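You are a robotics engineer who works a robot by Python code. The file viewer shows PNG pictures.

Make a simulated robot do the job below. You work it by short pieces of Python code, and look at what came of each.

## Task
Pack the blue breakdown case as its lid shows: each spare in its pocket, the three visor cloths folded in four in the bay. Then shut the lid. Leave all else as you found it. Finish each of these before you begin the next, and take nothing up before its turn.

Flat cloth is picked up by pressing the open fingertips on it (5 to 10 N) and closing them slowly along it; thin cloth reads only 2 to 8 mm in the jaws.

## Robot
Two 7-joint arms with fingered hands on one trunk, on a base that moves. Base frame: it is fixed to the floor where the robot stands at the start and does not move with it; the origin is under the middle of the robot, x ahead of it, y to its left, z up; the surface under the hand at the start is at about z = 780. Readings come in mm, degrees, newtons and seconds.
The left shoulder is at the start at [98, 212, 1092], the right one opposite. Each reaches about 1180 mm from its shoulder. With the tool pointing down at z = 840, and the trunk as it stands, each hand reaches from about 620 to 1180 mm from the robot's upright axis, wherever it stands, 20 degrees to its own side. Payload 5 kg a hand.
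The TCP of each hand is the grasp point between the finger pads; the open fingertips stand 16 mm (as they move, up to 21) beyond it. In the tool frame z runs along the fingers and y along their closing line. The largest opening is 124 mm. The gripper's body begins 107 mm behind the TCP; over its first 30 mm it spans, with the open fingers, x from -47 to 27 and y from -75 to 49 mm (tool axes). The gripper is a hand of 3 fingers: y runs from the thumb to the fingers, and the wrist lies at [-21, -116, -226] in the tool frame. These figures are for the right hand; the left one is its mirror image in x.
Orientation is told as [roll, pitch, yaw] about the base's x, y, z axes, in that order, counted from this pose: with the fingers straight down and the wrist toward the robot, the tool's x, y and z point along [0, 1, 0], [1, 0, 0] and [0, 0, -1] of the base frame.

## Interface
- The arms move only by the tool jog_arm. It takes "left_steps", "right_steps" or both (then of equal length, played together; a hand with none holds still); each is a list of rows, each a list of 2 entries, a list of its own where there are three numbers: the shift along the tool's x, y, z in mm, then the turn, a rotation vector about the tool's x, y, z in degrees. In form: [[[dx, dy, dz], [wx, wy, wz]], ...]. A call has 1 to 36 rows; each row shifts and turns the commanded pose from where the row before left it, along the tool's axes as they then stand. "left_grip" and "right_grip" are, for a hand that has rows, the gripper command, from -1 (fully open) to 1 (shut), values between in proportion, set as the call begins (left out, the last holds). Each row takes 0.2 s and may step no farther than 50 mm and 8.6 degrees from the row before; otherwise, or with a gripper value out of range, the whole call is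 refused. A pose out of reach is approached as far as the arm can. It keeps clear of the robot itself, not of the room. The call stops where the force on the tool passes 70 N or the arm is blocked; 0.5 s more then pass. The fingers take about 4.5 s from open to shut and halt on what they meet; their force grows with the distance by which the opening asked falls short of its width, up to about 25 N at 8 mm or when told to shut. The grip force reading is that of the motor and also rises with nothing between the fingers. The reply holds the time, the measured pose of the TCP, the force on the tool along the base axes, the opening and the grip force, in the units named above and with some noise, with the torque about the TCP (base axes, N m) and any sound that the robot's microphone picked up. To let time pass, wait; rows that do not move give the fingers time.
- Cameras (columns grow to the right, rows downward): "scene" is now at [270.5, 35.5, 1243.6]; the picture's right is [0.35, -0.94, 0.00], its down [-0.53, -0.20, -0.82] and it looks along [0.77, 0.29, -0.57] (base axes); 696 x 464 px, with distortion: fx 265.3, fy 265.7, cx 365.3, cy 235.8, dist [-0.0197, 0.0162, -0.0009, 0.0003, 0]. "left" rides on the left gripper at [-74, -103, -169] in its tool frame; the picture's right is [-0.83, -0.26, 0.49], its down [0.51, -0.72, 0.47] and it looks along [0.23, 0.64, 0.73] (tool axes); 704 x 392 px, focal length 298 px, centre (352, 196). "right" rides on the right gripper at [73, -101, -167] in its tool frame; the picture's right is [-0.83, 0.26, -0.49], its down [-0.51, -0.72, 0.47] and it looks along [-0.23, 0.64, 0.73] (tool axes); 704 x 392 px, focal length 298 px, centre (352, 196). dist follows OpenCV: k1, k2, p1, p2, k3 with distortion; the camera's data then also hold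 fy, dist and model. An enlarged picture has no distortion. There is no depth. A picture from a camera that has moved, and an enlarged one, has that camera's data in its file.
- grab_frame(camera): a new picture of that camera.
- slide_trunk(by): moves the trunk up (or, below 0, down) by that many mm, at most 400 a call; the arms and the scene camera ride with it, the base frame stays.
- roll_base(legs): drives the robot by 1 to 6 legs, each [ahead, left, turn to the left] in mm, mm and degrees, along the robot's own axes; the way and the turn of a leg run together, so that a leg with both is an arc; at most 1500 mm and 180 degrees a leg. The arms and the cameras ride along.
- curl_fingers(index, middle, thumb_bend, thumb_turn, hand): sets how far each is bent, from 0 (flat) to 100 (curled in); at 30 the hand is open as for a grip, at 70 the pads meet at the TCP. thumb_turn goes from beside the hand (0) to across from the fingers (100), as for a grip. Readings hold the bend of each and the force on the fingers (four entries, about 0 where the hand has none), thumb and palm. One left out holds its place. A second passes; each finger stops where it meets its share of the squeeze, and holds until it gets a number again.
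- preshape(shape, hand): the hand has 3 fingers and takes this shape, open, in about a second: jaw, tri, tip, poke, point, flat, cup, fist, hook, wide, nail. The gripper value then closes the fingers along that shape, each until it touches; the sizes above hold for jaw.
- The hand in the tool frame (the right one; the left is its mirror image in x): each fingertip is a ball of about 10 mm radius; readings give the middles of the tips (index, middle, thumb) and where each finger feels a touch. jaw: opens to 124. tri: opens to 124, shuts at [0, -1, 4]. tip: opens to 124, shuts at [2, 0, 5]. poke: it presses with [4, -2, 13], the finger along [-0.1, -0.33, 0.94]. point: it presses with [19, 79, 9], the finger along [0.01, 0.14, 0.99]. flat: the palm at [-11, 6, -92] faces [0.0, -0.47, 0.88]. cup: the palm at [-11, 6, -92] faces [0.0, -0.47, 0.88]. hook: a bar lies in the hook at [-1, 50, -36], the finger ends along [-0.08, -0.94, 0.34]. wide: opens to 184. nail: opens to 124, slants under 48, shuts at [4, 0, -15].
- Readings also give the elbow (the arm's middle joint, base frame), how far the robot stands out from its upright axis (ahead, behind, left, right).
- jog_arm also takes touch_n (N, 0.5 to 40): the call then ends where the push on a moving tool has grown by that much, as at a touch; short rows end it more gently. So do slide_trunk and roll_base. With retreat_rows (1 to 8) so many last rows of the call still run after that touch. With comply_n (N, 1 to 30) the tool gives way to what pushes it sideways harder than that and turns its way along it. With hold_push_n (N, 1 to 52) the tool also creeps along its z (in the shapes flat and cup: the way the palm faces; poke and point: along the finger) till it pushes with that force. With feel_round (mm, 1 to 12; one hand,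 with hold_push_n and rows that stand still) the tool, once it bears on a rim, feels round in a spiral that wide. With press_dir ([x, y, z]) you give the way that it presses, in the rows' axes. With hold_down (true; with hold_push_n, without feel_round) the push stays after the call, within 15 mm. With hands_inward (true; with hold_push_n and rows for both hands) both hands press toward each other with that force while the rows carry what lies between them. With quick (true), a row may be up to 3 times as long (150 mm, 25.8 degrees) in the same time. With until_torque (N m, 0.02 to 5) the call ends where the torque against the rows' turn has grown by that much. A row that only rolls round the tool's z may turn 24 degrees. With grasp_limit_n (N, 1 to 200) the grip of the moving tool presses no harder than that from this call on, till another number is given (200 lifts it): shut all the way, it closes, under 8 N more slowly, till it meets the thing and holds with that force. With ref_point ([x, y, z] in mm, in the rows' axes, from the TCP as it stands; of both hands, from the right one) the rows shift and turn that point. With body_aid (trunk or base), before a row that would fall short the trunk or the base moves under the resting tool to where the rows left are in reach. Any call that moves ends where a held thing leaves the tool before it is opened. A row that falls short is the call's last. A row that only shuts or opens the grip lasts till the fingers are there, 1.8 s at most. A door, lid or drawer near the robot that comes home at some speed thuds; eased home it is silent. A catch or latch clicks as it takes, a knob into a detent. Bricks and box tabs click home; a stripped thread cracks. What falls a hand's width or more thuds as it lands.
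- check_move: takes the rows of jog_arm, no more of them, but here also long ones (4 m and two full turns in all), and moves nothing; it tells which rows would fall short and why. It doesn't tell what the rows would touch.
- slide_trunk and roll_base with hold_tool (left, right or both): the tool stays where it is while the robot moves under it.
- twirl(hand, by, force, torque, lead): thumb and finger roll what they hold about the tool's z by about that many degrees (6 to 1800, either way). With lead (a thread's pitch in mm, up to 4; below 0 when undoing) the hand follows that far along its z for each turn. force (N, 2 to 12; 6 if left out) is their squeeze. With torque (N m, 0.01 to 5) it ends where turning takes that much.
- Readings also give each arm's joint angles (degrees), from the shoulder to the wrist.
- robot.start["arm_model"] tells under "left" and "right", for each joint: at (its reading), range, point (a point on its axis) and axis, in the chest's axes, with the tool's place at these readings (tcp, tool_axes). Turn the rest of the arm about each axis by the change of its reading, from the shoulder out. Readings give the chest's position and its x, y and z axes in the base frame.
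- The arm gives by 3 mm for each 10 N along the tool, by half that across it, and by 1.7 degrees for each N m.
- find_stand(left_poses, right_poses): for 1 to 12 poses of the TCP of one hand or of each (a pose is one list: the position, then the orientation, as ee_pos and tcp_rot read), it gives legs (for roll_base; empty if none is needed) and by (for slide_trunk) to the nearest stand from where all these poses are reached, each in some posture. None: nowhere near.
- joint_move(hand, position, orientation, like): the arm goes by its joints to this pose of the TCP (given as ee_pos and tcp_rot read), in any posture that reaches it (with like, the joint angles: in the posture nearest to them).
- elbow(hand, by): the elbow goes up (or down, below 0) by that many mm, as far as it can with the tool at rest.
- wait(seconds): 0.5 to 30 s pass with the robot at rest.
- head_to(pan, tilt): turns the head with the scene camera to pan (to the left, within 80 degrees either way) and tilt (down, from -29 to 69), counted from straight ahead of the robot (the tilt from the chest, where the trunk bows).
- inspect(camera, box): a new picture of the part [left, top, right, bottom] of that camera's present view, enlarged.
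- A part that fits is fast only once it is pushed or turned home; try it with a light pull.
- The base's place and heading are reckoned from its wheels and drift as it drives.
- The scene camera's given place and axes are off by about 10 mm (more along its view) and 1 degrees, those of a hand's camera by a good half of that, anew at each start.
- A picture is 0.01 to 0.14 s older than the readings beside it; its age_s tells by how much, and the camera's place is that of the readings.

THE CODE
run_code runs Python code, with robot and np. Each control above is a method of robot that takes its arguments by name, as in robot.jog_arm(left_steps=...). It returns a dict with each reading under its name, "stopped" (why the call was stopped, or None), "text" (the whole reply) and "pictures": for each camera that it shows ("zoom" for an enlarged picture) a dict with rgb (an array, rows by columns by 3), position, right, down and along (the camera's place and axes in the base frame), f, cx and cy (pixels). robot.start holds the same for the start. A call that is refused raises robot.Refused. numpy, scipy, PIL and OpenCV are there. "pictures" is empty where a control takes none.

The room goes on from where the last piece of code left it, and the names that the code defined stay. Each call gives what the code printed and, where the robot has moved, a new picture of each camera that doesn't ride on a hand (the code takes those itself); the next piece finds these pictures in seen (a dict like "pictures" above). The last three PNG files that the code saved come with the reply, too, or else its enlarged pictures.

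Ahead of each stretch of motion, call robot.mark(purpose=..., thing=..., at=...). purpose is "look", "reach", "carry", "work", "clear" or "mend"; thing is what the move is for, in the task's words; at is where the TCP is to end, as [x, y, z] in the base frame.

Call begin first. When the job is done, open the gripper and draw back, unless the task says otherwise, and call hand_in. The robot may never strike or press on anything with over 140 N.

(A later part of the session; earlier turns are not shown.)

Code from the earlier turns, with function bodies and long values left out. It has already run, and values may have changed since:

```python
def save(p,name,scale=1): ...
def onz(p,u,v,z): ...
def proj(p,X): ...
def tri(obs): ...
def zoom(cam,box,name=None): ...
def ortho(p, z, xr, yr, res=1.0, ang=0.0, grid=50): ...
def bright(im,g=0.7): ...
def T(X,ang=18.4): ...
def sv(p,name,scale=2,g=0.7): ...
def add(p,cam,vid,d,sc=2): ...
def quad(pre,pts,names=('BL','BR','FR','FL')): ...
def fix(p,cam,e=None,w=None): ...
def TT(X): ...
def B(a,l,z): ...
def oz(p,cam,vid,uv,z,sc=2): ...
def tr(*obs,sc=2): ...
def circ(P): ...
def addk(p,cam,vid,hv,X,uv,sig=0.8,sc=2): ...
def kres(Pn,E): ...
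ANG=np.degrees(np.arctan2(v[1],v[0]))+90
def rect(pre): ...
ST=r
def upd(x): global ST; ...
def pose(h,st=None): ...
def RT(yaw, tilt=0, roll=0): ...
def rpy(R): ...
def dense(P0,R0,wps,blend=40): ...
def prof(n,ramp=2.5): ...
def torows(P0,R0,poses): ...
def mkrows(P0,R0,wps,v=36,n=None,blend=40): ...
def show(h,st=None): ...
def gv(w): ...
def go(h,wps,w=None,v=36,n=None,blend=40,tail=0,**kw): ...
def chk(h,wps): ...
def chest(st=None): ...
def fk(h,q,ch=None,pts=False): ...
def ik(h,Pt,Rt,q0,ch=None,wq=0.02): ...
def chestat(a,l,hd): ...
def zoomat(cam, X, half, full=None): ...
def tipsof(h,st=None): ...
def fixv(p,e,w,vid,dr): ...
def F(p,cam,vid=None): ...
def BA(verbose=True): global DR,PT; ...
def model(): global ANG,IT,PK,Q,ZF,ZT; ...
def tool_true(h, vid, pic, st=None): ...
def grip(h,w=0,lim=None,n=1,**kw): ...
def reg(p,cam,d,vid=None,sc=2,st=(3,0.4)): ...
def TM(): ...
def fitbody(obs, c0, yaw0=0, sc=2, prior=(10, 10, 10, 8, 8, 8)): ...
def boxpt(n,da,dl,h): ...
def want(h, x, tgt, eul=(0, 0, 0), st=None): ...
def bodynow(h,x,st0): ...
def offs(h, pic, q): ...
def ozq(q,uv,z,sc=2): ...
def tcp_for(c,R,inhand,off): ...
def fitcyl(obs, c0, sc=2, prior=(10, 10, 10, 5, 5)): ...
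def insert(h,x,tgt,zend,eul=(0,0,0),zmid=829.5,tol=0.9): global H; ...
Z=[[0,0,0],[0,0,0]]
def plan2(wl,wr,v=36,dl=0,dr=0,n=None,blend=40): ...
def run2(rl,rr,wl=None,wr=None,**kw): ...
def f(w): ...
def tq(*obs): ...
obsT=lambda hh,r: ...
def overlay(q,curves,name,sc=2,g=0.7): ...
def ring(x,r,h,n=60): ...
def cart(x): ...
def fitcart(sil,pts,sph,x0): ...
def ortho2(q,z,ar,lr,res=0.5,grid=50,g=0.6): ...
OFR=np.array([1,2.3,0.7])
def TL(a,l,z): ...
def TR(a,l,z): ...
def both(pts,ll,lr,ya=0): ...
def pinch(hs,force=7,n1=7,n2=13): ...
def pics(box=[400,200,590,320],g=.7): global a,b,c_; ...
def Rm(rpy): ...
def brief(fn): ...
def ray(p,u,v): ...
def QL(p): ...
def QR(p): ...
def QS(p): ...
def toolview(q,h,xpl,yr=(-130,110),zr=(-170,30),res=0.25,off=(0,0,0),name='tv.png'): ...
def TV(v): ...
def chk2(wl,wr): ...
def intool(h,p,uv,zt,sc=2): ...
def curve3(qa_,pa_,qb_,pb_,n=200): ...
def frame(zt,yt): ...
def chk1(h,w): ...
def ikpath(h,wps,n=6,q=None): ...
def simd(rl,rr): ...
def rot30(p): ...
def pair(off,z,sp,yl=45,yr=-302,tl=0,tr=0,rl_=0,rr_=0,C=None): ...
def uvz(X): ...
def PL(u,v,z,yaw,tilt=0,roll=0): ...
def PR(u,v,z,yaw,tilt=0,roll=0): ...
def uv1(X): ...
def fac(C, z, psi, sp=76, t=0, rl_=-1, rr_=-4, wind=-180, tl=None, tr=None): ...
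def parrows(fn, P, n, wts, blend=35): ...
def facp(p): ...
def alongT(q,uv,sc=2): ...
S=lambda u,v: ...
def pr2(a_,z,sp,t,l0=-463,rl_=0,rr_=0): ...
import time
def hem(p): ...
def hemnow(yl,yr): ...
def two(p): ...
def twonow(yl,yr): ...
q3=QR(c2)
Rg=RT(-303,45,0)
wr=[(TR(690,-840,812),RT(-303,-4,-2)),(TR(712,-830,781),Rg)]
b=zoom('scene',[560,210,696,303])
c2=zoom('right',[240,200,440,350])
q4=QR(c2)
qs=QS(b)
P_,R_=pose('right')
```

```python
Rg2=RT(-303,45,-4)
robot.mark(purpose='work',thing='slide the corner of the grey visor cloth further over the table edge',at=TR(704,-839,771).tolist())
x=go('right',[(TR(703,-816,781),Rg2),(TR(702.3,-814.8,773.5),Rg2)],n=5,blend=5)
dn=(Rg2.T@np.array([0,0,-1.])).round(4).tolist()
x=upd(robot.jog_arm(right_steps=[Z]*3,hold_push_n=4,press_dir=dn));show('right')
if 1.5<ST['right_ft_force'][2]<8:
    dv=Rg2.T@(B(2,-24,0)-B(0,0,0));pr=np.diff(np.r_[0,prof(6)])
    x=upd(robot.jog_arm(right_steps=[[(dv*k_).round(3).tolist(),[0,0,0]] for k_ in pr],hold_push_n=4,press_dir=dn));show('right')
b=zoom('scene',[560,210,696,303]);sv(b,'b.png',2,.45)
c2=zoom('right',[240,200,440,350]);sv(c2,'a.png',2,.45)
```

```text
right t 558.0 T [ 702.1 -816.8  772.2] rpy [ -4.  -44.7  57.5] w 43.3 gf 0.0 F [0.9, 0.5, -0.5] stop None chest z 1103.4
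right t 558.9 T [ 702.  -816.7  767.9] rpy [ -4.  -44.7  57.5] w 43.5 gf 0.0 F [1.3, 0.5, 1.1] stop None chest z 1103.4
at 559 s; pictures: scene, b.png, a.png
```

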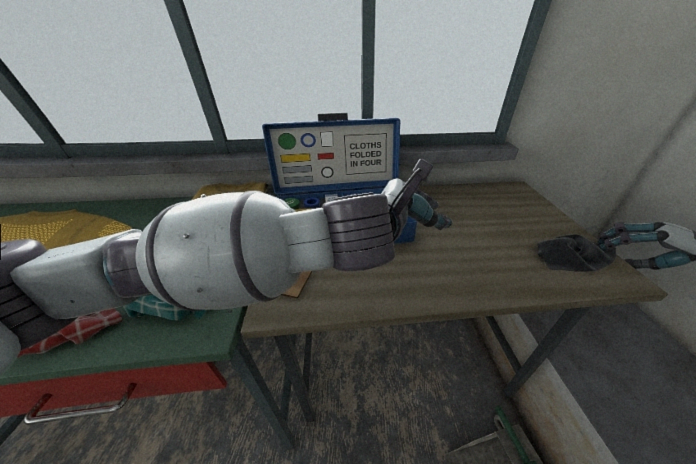

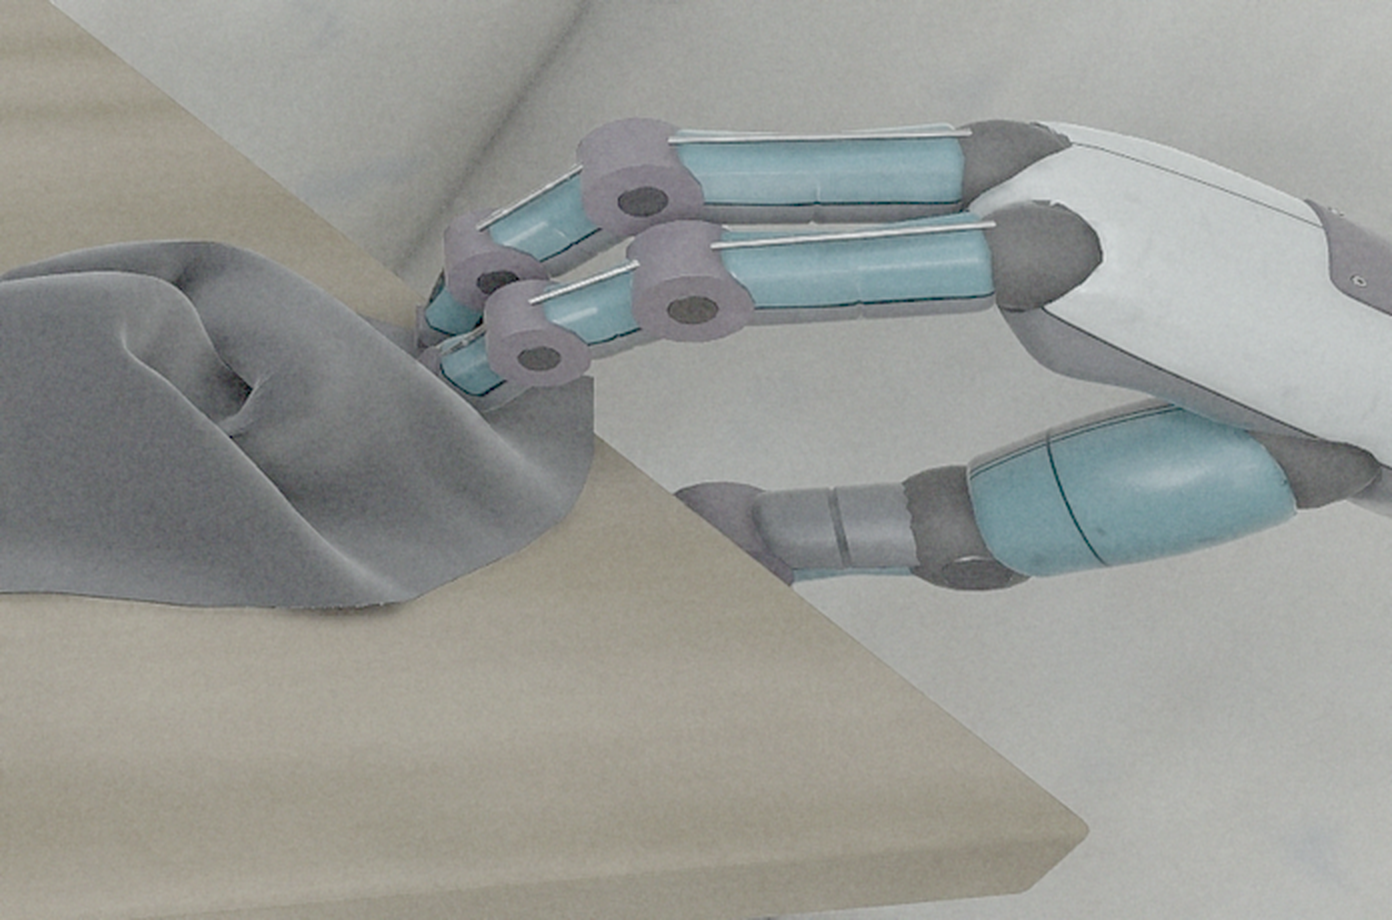

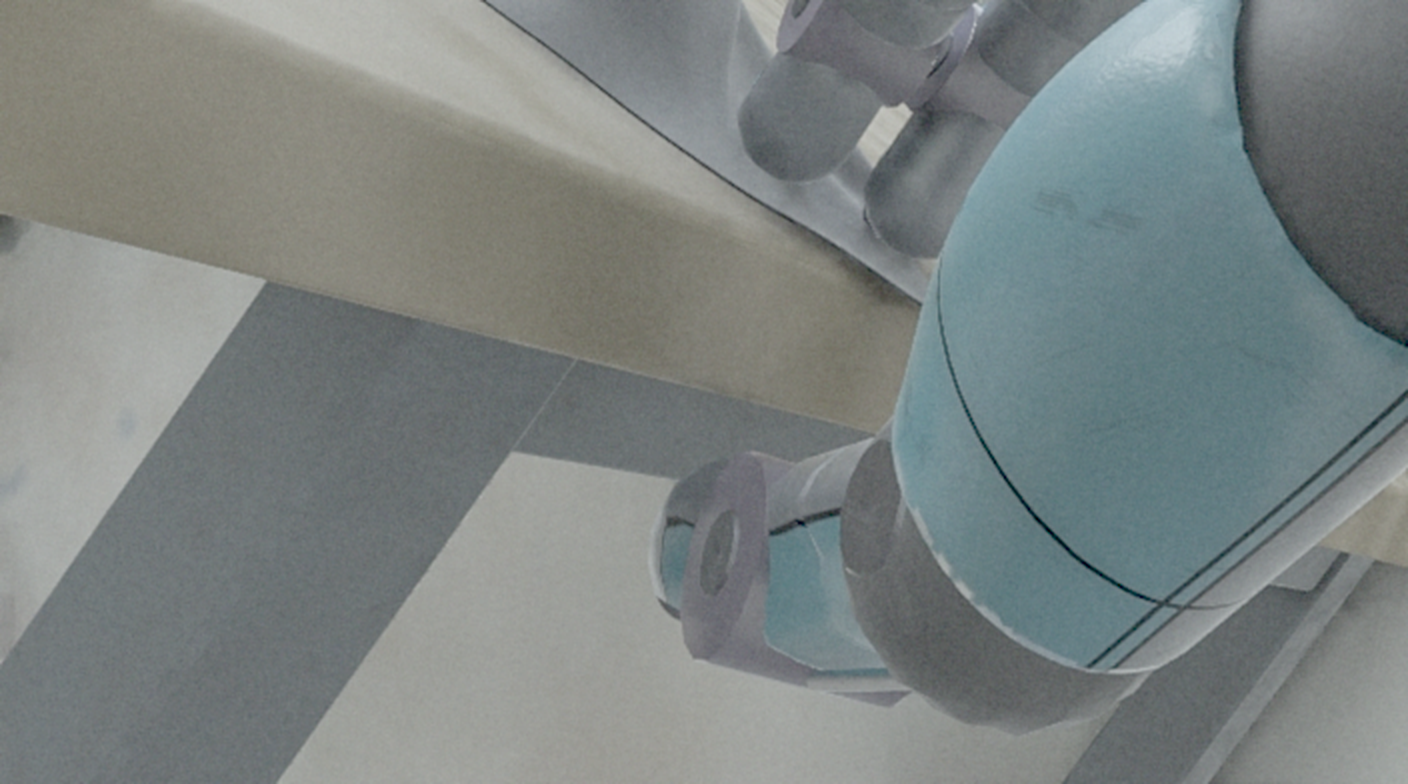

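```python
dv=Rg2.T@(B(2,-24,0)-B(0,0,0));pr=np.diff(np.r_[0,prof(6)])
x=upd(robot.jog_arm(right_steps=[Z]*2+[[(dv*k_).round(3).tolist(),[0,0,0]] for k_ in pr],hold_push_n=3.5,press_dir=dn));show('right')
b=zoom('scene',[560,210,696,303]);sv(b,'b.png',2,.45)
c2=zoom('right',[240,200,440,350]);sv(c2,'a.png',2,.45)
P_,R_=pose('right');print([np.round(TT(P_+R_@np.array(t_))+OFR,1) for t_ in ST['right_fingertips']])
```

```text
right t 560.9 T [ 704.5 -839.6  767.5] rpy [ -4.1 -45.   57.6] w 43.5 gf 0.1 F [1.1, 2.0, 4.3] stop None chest z 1103.4
[array([ 713. , -810.7,  786.7]), array([ 731.8, -825.2,  787. ]), array([ 693.4, -855.2,  741.3])]
at 561 s; pictures: scene, b.png, a.png
```

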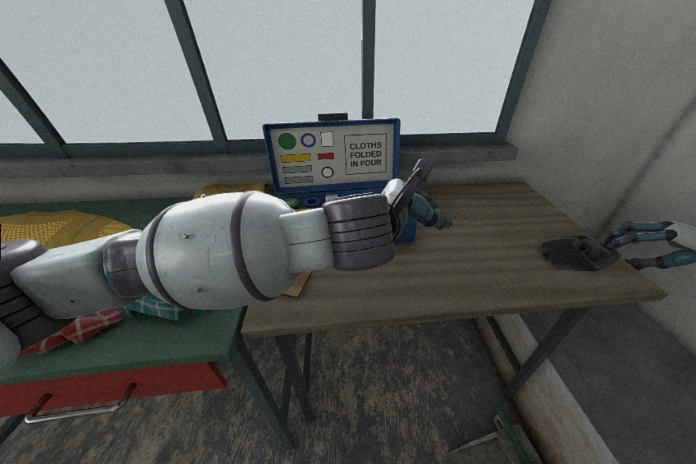

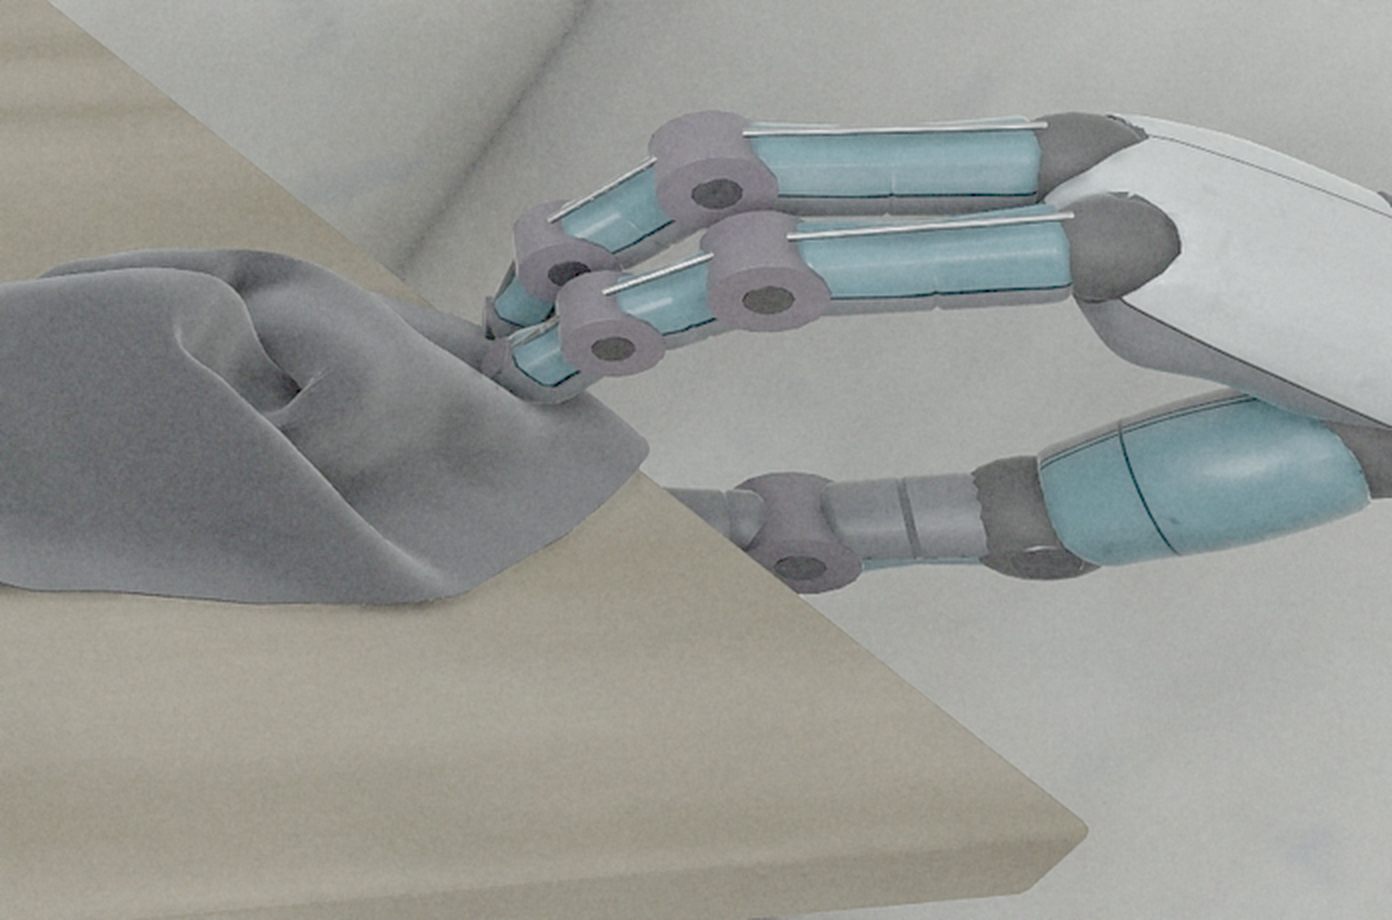

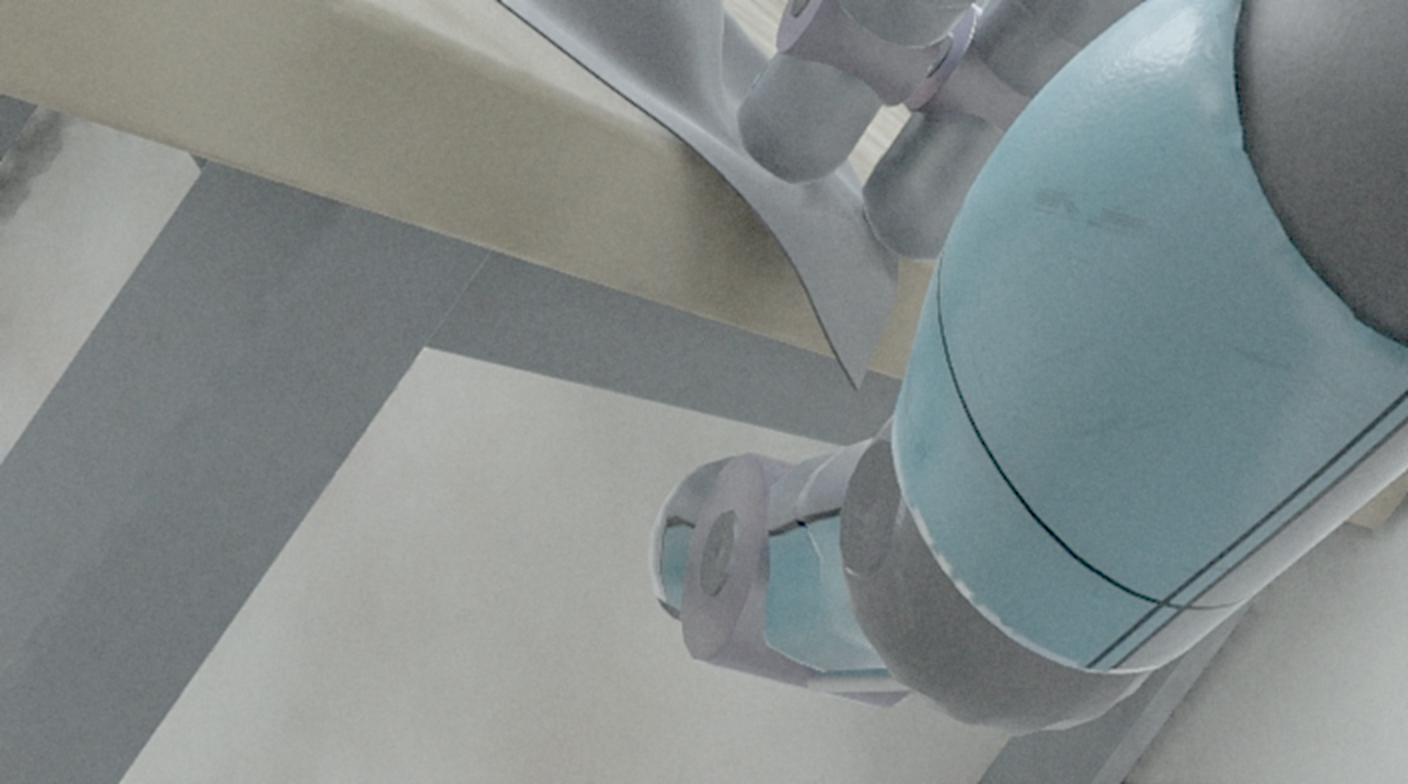

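```python
robot.mark(purpose='reach',thing='grey visor cloth, its overhanging corner',at=TR(716,-826,788).tolist())
x=go('right',[(TR(706,-838,777),Rg2),(TR(717,-826,777.5),RT(-303,45,-1))],n=5,blend=5)
b=zoom('scene',[560,210,696,303]);sv(b,'b.png',2,.45)
c2=zoom('right',[240,200,440,350]);sv(c2,'a.png',2,.45)
P_,R_=pose('right');print([np.round(TT(P_+R_@np.array(t_))+OFR,1) for t_ in ST['right_fingertips']])
```

```text
right t 562.4 T [ 715.6 -829.2  773.7] rpy [ -1.  -44.6  56.7] w 43.4 gf 0.0 F [0.9, 0.5, -0.5] stop None chest z 1103.4
[array([ 723.3, -799.6,  792.4]), array([ 745. , -813.5,  793.2]), array([ 704.1, -844.7,  747.7])]
at 562 s; pictures: scene, b.png, a.png
```

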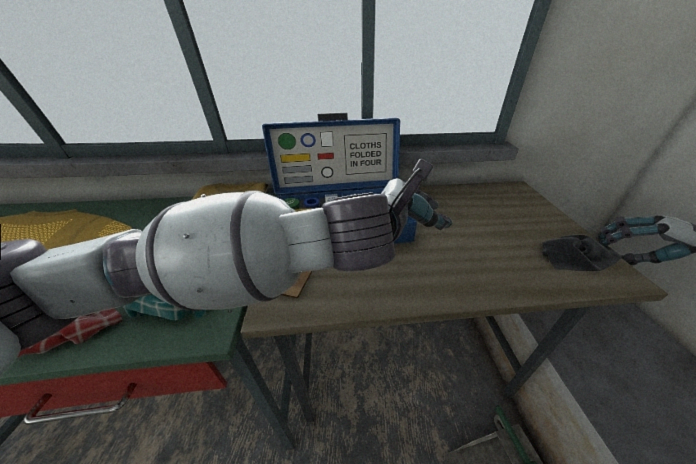

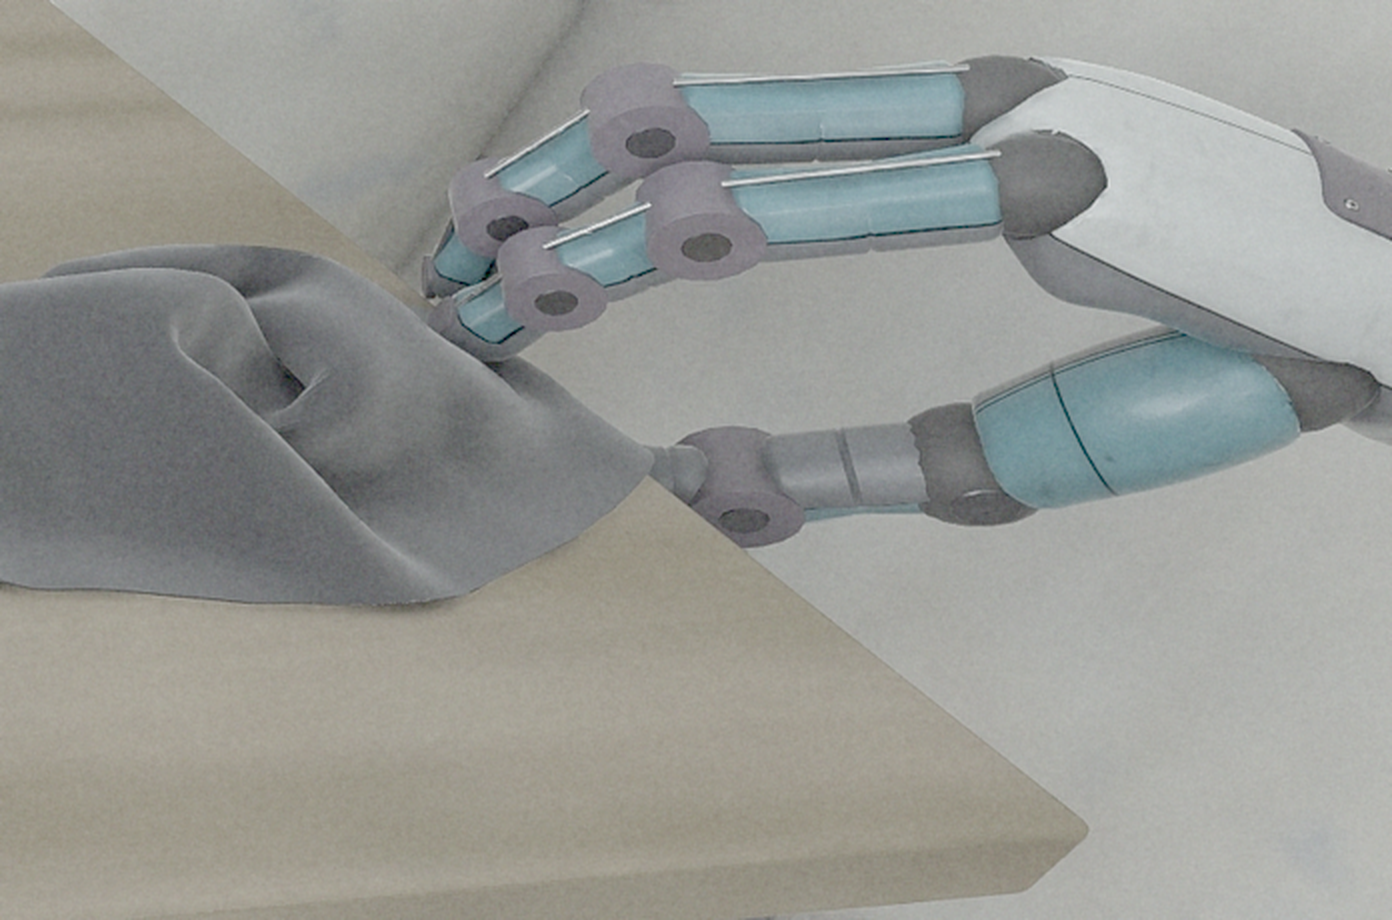

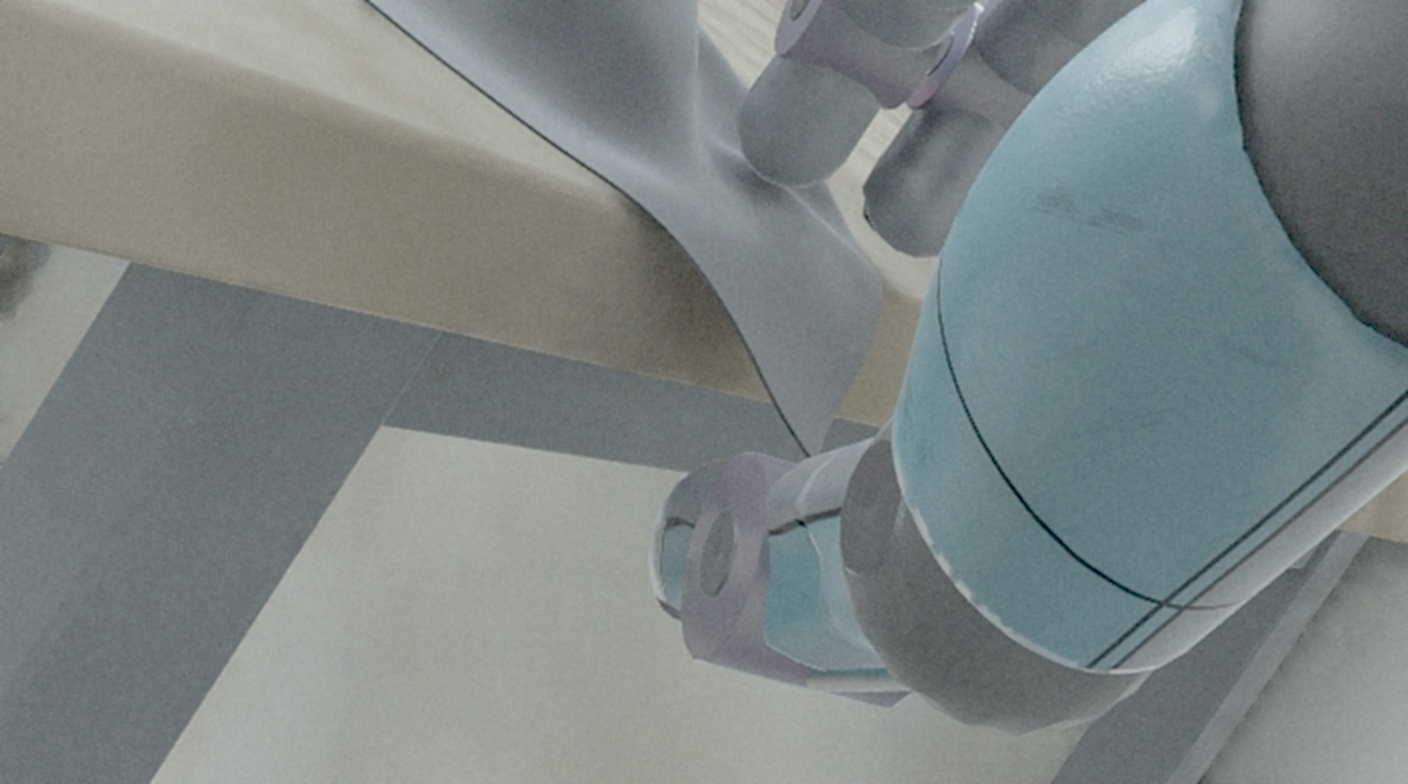

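```python
q5=QR(c2);qs=QS(b)
Pn,Rn=pose('right');Po=B(704.5,-839.6,767.5);Ro=Rm([-4.1,-45,57.6+ANG])
qo=dict(q5);qo['position']=Po+Ro@Rn.T@(np.array(q5['position'])-Pn)
for k_ in ('right','down','along'): qo[k_]=Ro@Rn.T@np.array(q5[k_])
print(tq((qo,(858,390)),(q5,(815,468))))
print('front hem at edge',ozq(qs,(643,472),781),ozq(q5,(612,184),781),'rear hem at edge',ozq(q5,(865,262),781))
o,d=alongT(q5,(815,468));o2,d2=alongT(qo,(858,390))
for aa in (705,712,719,726,733): print(np.round(o+d*(aa-o[0])/d[0],1),np.round(o2+d2*(aa-o2[0])/d2[0],1))
print(curve3(qs,[(652,458),(640,438)],q5,[(612,184),(660,225),(710,285),(760,370),(810,457)]))
```

```text
(array([ 684. , -861.6,  771.4]), [0.7, 0.7])
front hem at edge [ 679.2 -810.5  781. ] [ 675.7 -819.   781. ] rear hem at edge [ 738.1 -814.3  781. ]
[ 705.  -847.7  763.9] [ 705.  -850.1  765.8]
[ 712.  -843.4  761.4] [ 712.  -845.9  763.9]
[ 719.  -839.   758.8] [ 719.  -841.8  762.1]
[ 726.  -834.6  756.3] [ 726.  -837.7  760.3]
[ 733.  -830.3  753.7] [ 733.  -833.6  758.4]
[([686.0, -821.0, 778.0], 0.0, [665.0, 231.0]), ([705.0, -844.0, 766.0], 0.4, [800.0, 440.0])]
at 562 s; pictures: none, as the robot has not moved
```

```python
Rg=RT(-303,52,0)
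w1=[(TR(721.3,-817.5,774),Rg)];w2=[(TR(716,-827,790),Rg)]
ck=chk1('right',w1+w2);print(ck)
if 'every row' in ck:
    x=go('right',w1,n=4)
    c2=zoom('right',[240,200,440,350]);sv(c2,'c.png',2,.45)
    if np.linalg.norm(np.array(ST['right_ft_force'])-[.9,.5,-.5])<2.5:
        robot.mark(purpose='work',thing='pinch the corner of the grey visor cloth',at=w2[0][0].tolist())
        rows=torows(*pose('right'),[(pose('right')[0]+(w2[0][0]-pose('right')[0])*k_,Rg) for k_ in np.linspace(0,1,8)[1:]])
        x=upd(robot.jog_arm(right_steps=rows+[Z]*6,right_grip=1,grasp_limit_n=200));show('right');print(ST['right_fingertips'])
    b=zoom('scene',[560,210,696,303]);sv(b,'b.png',2,.45)
    c2=zoom('right',[240,200,440,350]);sv(c2,'a.png',2,.45)
```

```text
right hand would fall short: row 1 (row 1: the arm is stretched; short by 8.0 mm and 6.0 degrees; the last pose is in reach with the trunk moved by -50.0 mm; with body_aid the robot looks for a place from which the rows are in reach)
at 562 s; pictures: scene
```

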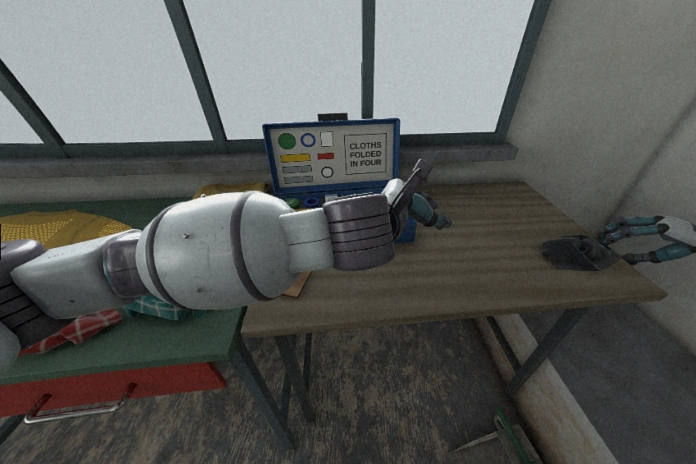

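```python
Rg=RT(-308,49,0)
w1=[(TR(723.2,-817.5,773.5),Rg)];w2=[(TR(716.5,-827,790),Rg)]
ck=chk1('right',w1+w2);print(ck)
if 'every row' in ck:
    x=go('right',w1,n=4)
    c2=zoom('right',[240,200,440,350]);sv(c2,'c.png',2,.45)
    if np.linalg.norm(np.array(ST['right_ft_force'])-[.9,.5,-.5])<2.5:
        robot.mark(purpose='work',thing='pinch the corner of the grey visor cloth',at=w2[0][0].tolist())
        rows=torows(*pose('right'),[(pose('right')[0]+(w2[0][0]-pose('right')[0])*k_,Rg) for k_ in np.linspace(0,1,8)[1:]])
        x=upd(robot.jog_arm(right_steps=rows+[Z]*6,right_grip=1,grasp_limit_n=200));show('right');print(ST['right_fingertips'])
    b=zoom('scene',[560,210,696,303]);sv(b,'b.png',2,.45)
    c2=zoom('right',[240,200,440,350]);sv(c2,'a.png',2,.45)
```

```text
every row is in reach
right t 563.5 T [ 722.3 -819.9  773.4] rpy [  0.1 -49.2  52.1] w 43.4 gf 0.1 F [0.8, 0.9, -0.6] stop None chest z 1103.4
right t 566.2 T [ 716.1 -829.   788.7] rpy [  0.1 -49.2  51.6] w 0.0 gf 25.3 F [0.9, 1.1, 0.3] stop None chest z 1103.4
[[8.2, 2.9, 4.6], [-14.9, 2.5, 3.4], [-1.3, -9.8, 4.6]]
at 567 s; pictures: scene, c.png, b.png, a.png
```

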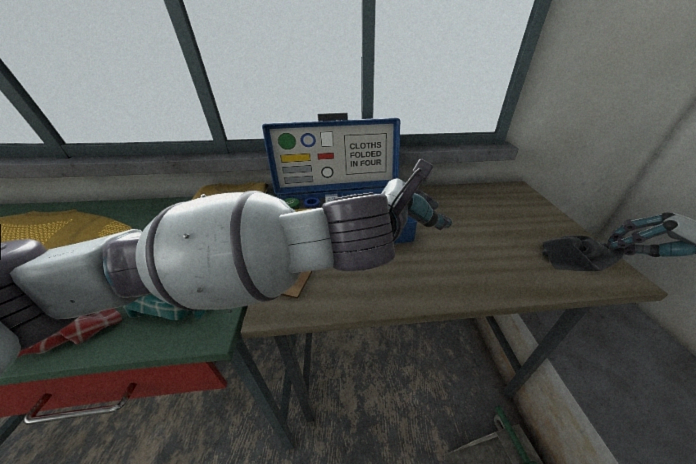

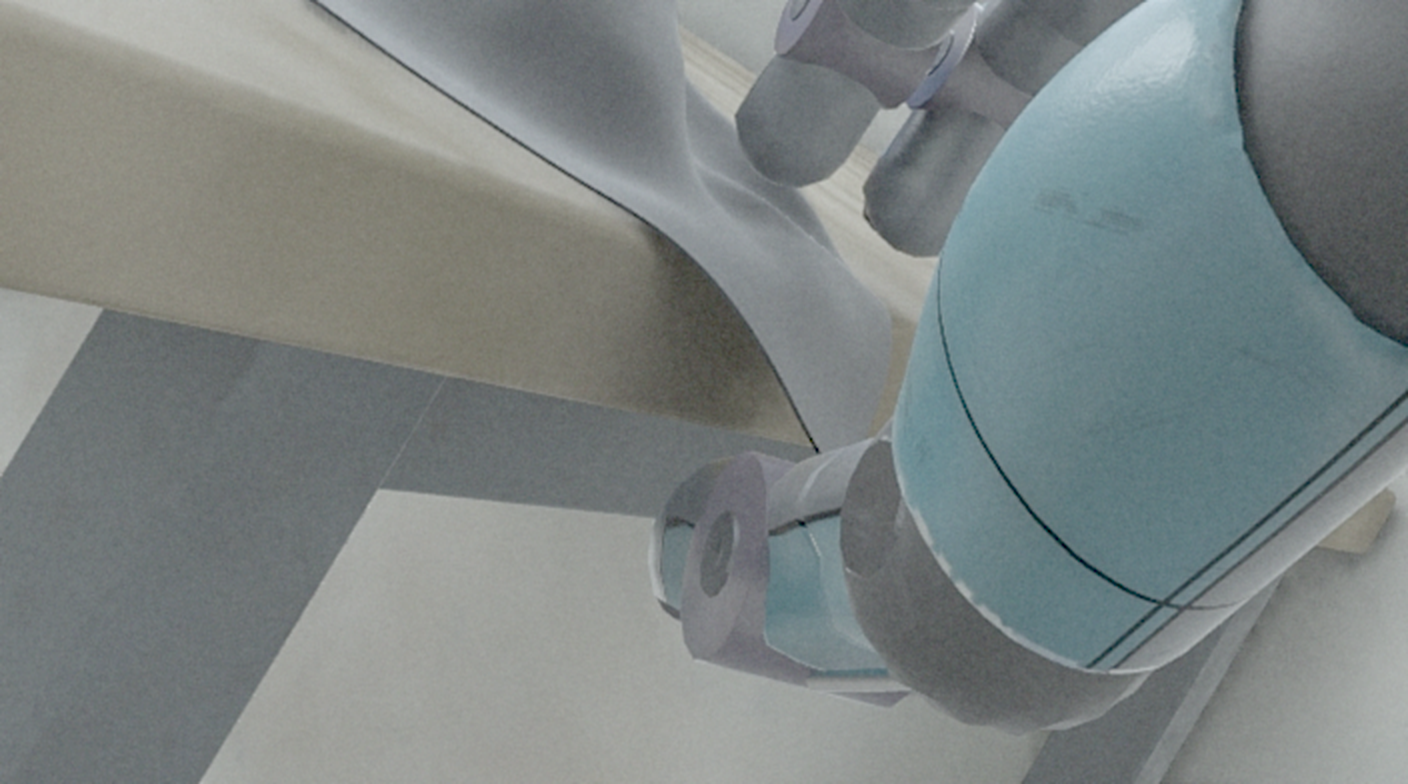

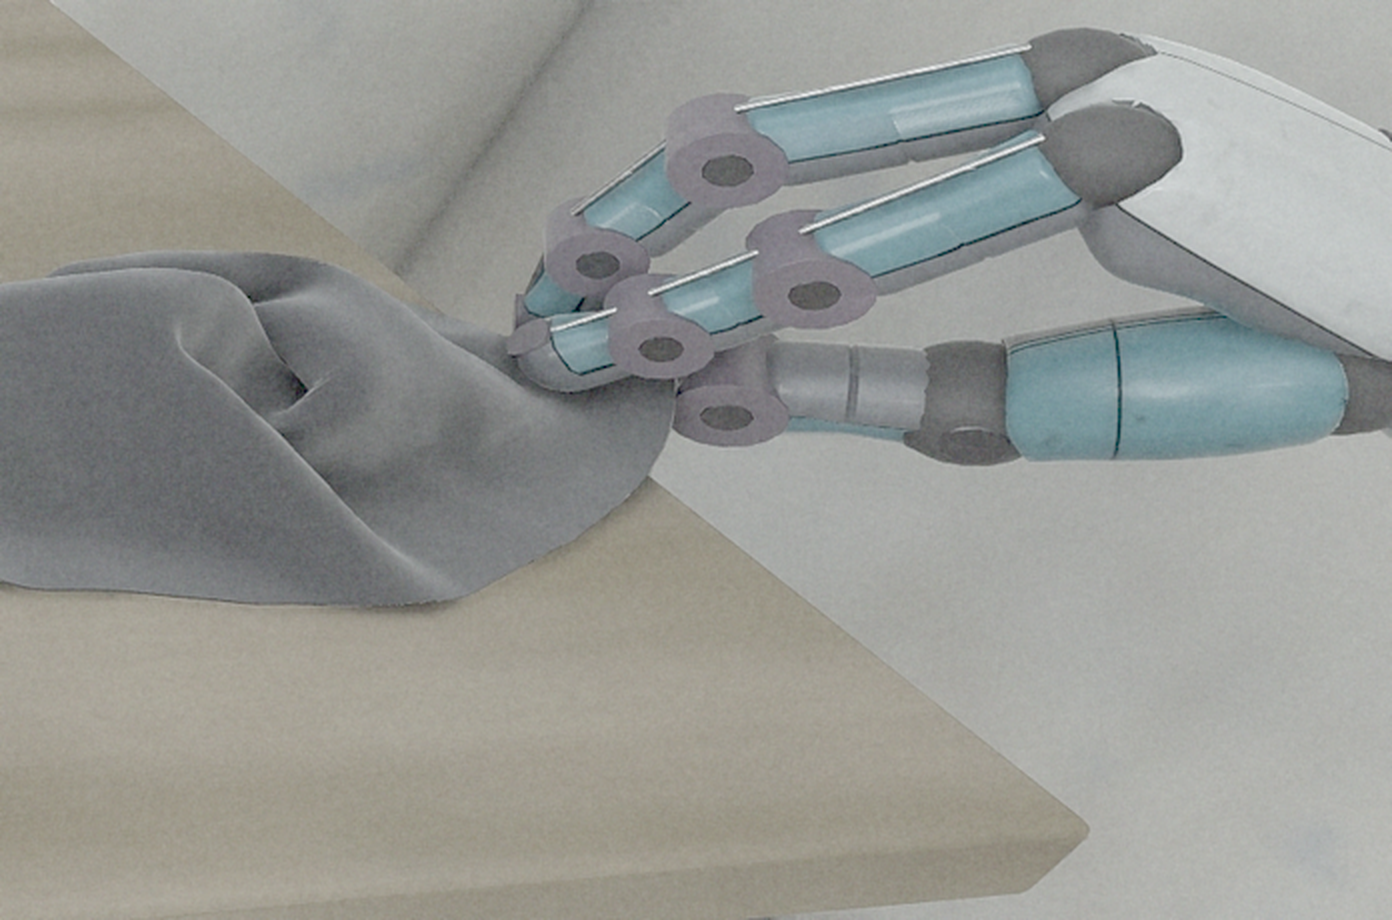

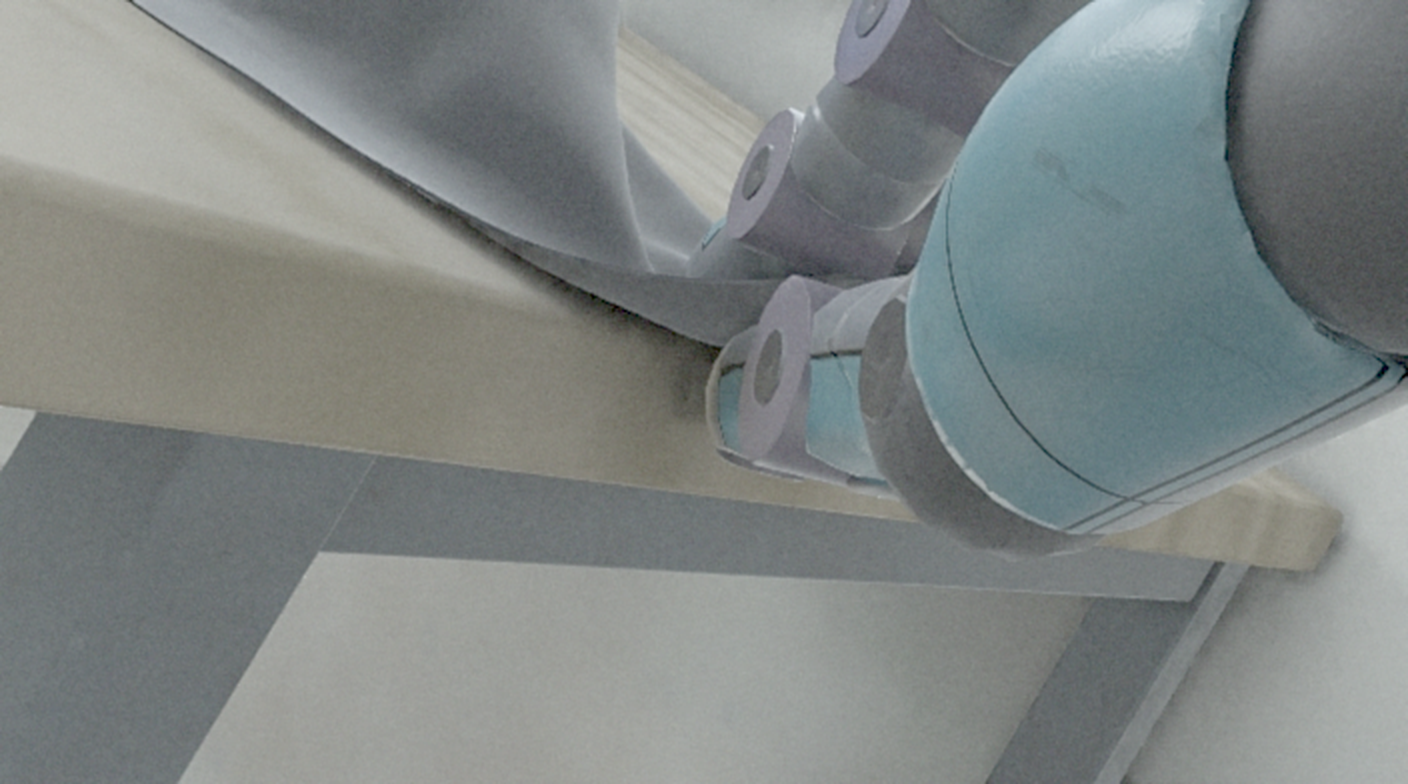

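```python
wr=[(TR(716,-820,845),RT(-309,43,0)),(TR(722,-720,1070),RT(-312,20,0)),(TR(768,-525,1155),RT(-318,8,0))]
ck=chk1('right',wr);print(ck)
if 'every row' in ck:
    robot.mark(purpose='carry',thing='grey visor cloth, lifted by its corner to hang open',at=wr[-1][0].tolist())
    x=go('right',wr,v=32,blend=70,tail=2)
    time.sleep(2.5)
    pics([420,50,640,290],.5);print(ST['right_joint angles'])
```

```text
every row is in reach
right t 575.5 T [ 767.1 -527.1 1154. ] rpy [-0.  -8.1 42.3] w 0.0 gf 24.9 F [0.7, 0.4, -0.9] stop None chest z 1102.5
[144.0, 59.6, -82.8, 83.2, -66.8, 71.4, 158.8]
at 580 s; pictures: scene, a.png, c.png, b.png
```

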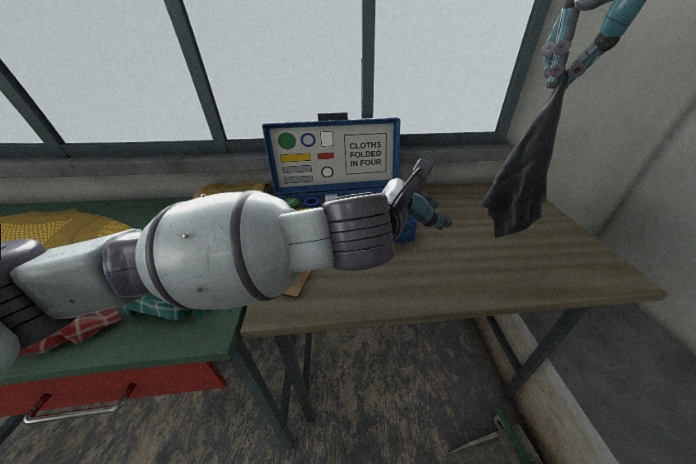

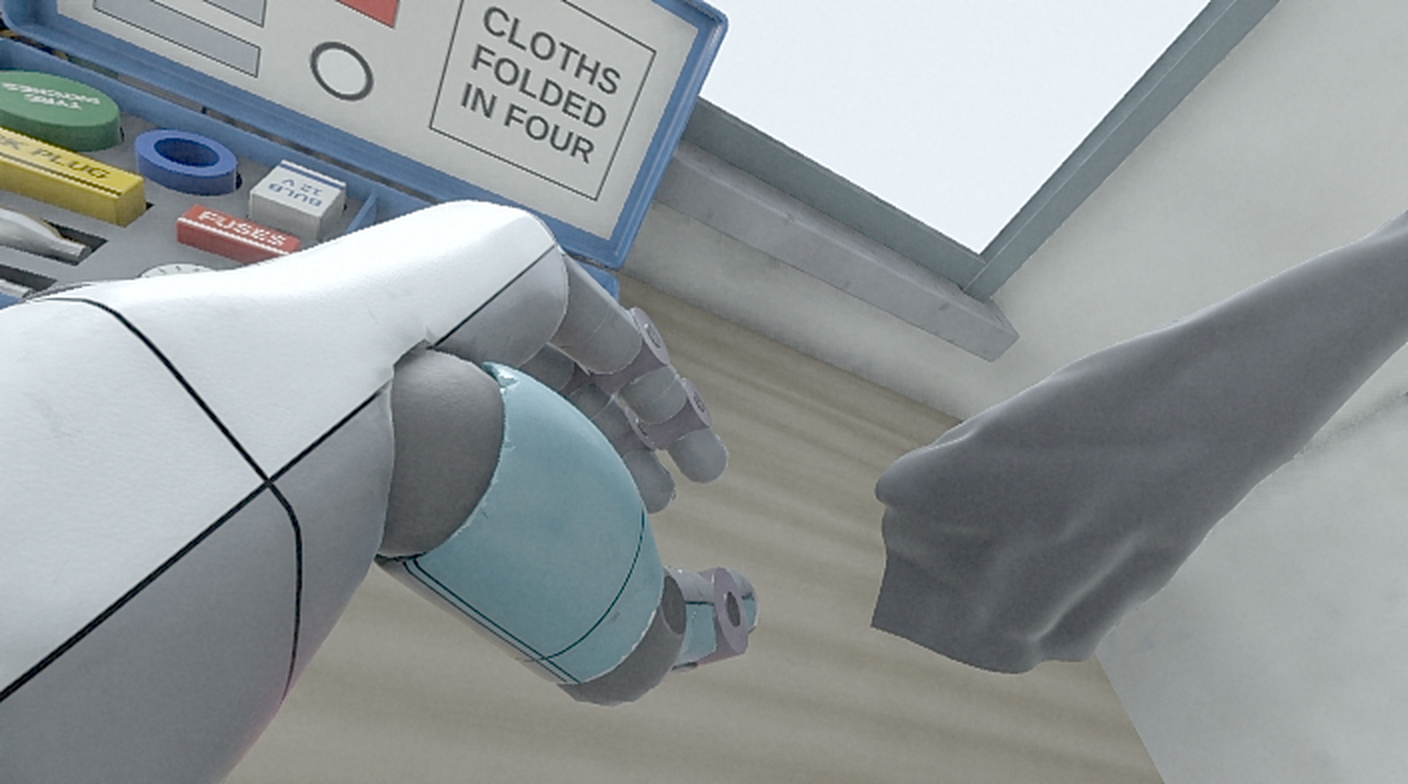

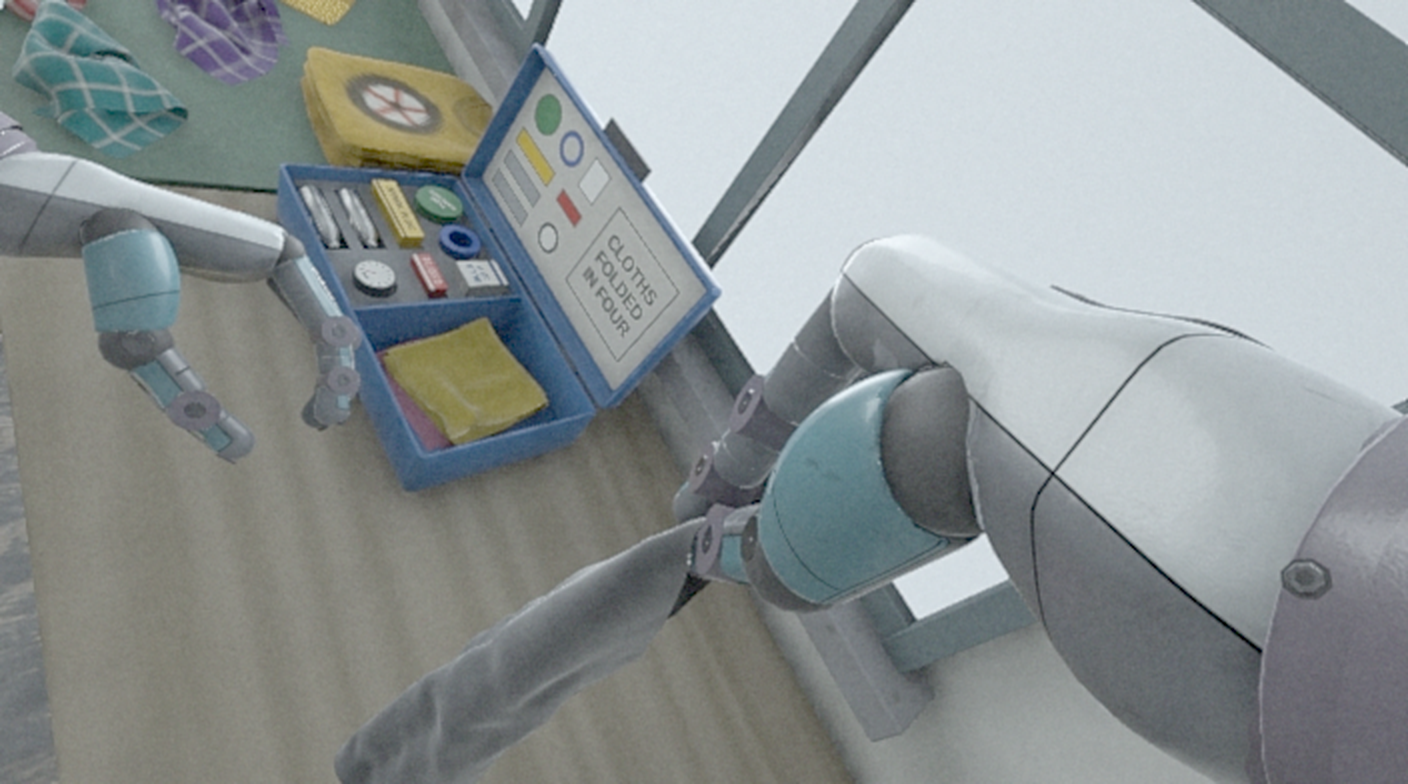

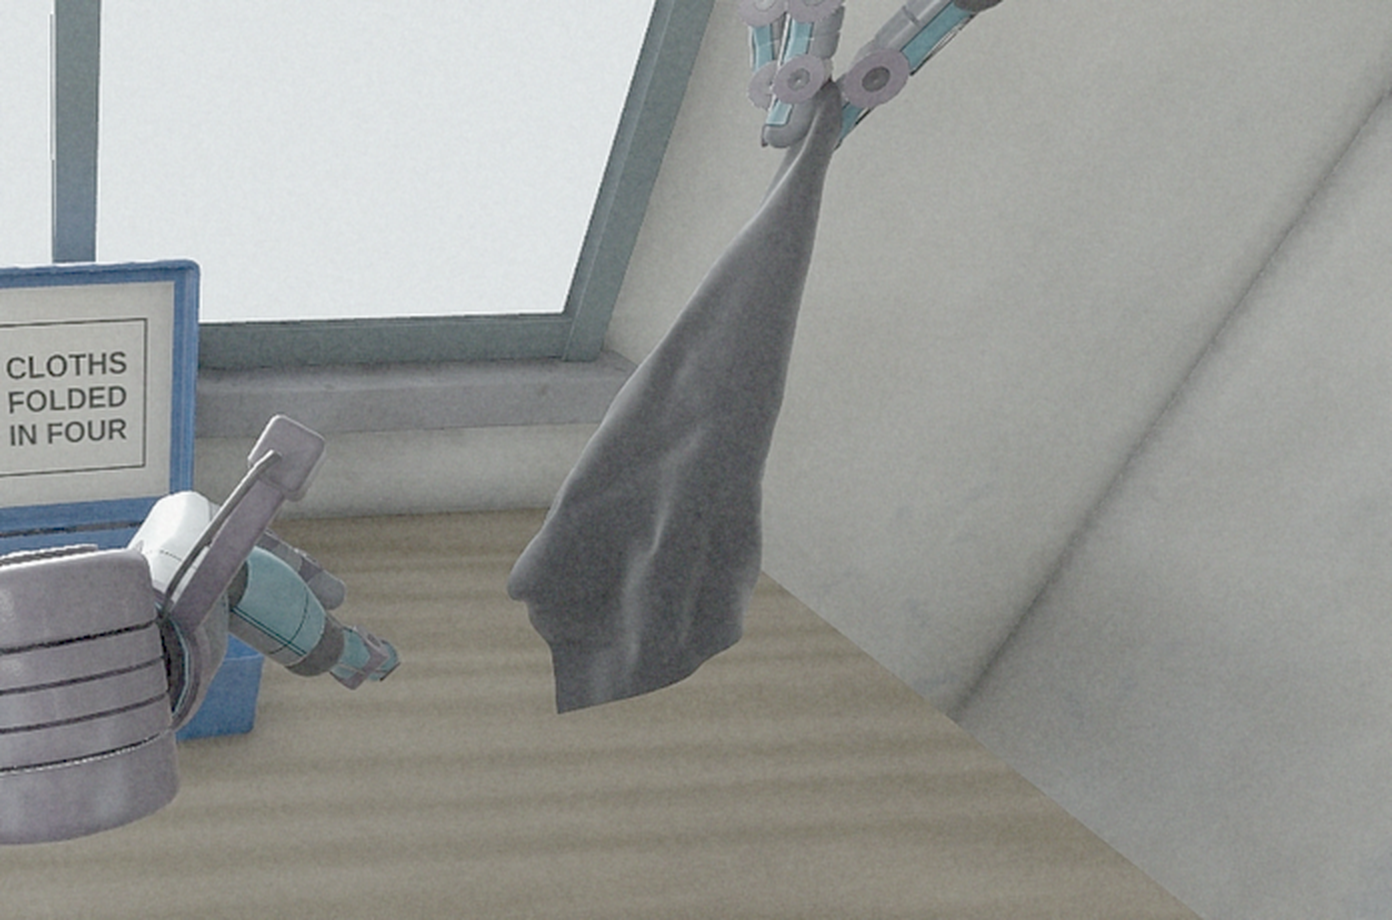

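```python
wr=[(TR(768,-518,1145),RT(-280,-6,0)),(TR(768,-510,1130),RT(-232,-24,0))]
ck=chk1('right',wr);print(ck)
if 'every row' in ck:
    robot.mark(purpose='carry',thing='grey visor cloth, turned to offer its next corner to the left hand',at=wr[-1][0].tolist())
    x=go('right',wr,v=28,blend=40,tail=2)
    time.sleep(3)
    b=zoom('scene',[430,80,630,270]);sv(b,'b.png',2,.5)
    a=robot.grab_frame(camera='left')['pictures']['left'];sv(a,'a.png',2,.5)
```

```text
every row is in reach
right t 587.7 T [ 766.9 -512.3 1128.4] rpy [  0.1  23.9 127.9] w 0.0 gf 24.7 F [0.9, -0.4, -0.4] stop None chest z 1103.3
at 589 s; pictures: scene, b.png, a.png
```

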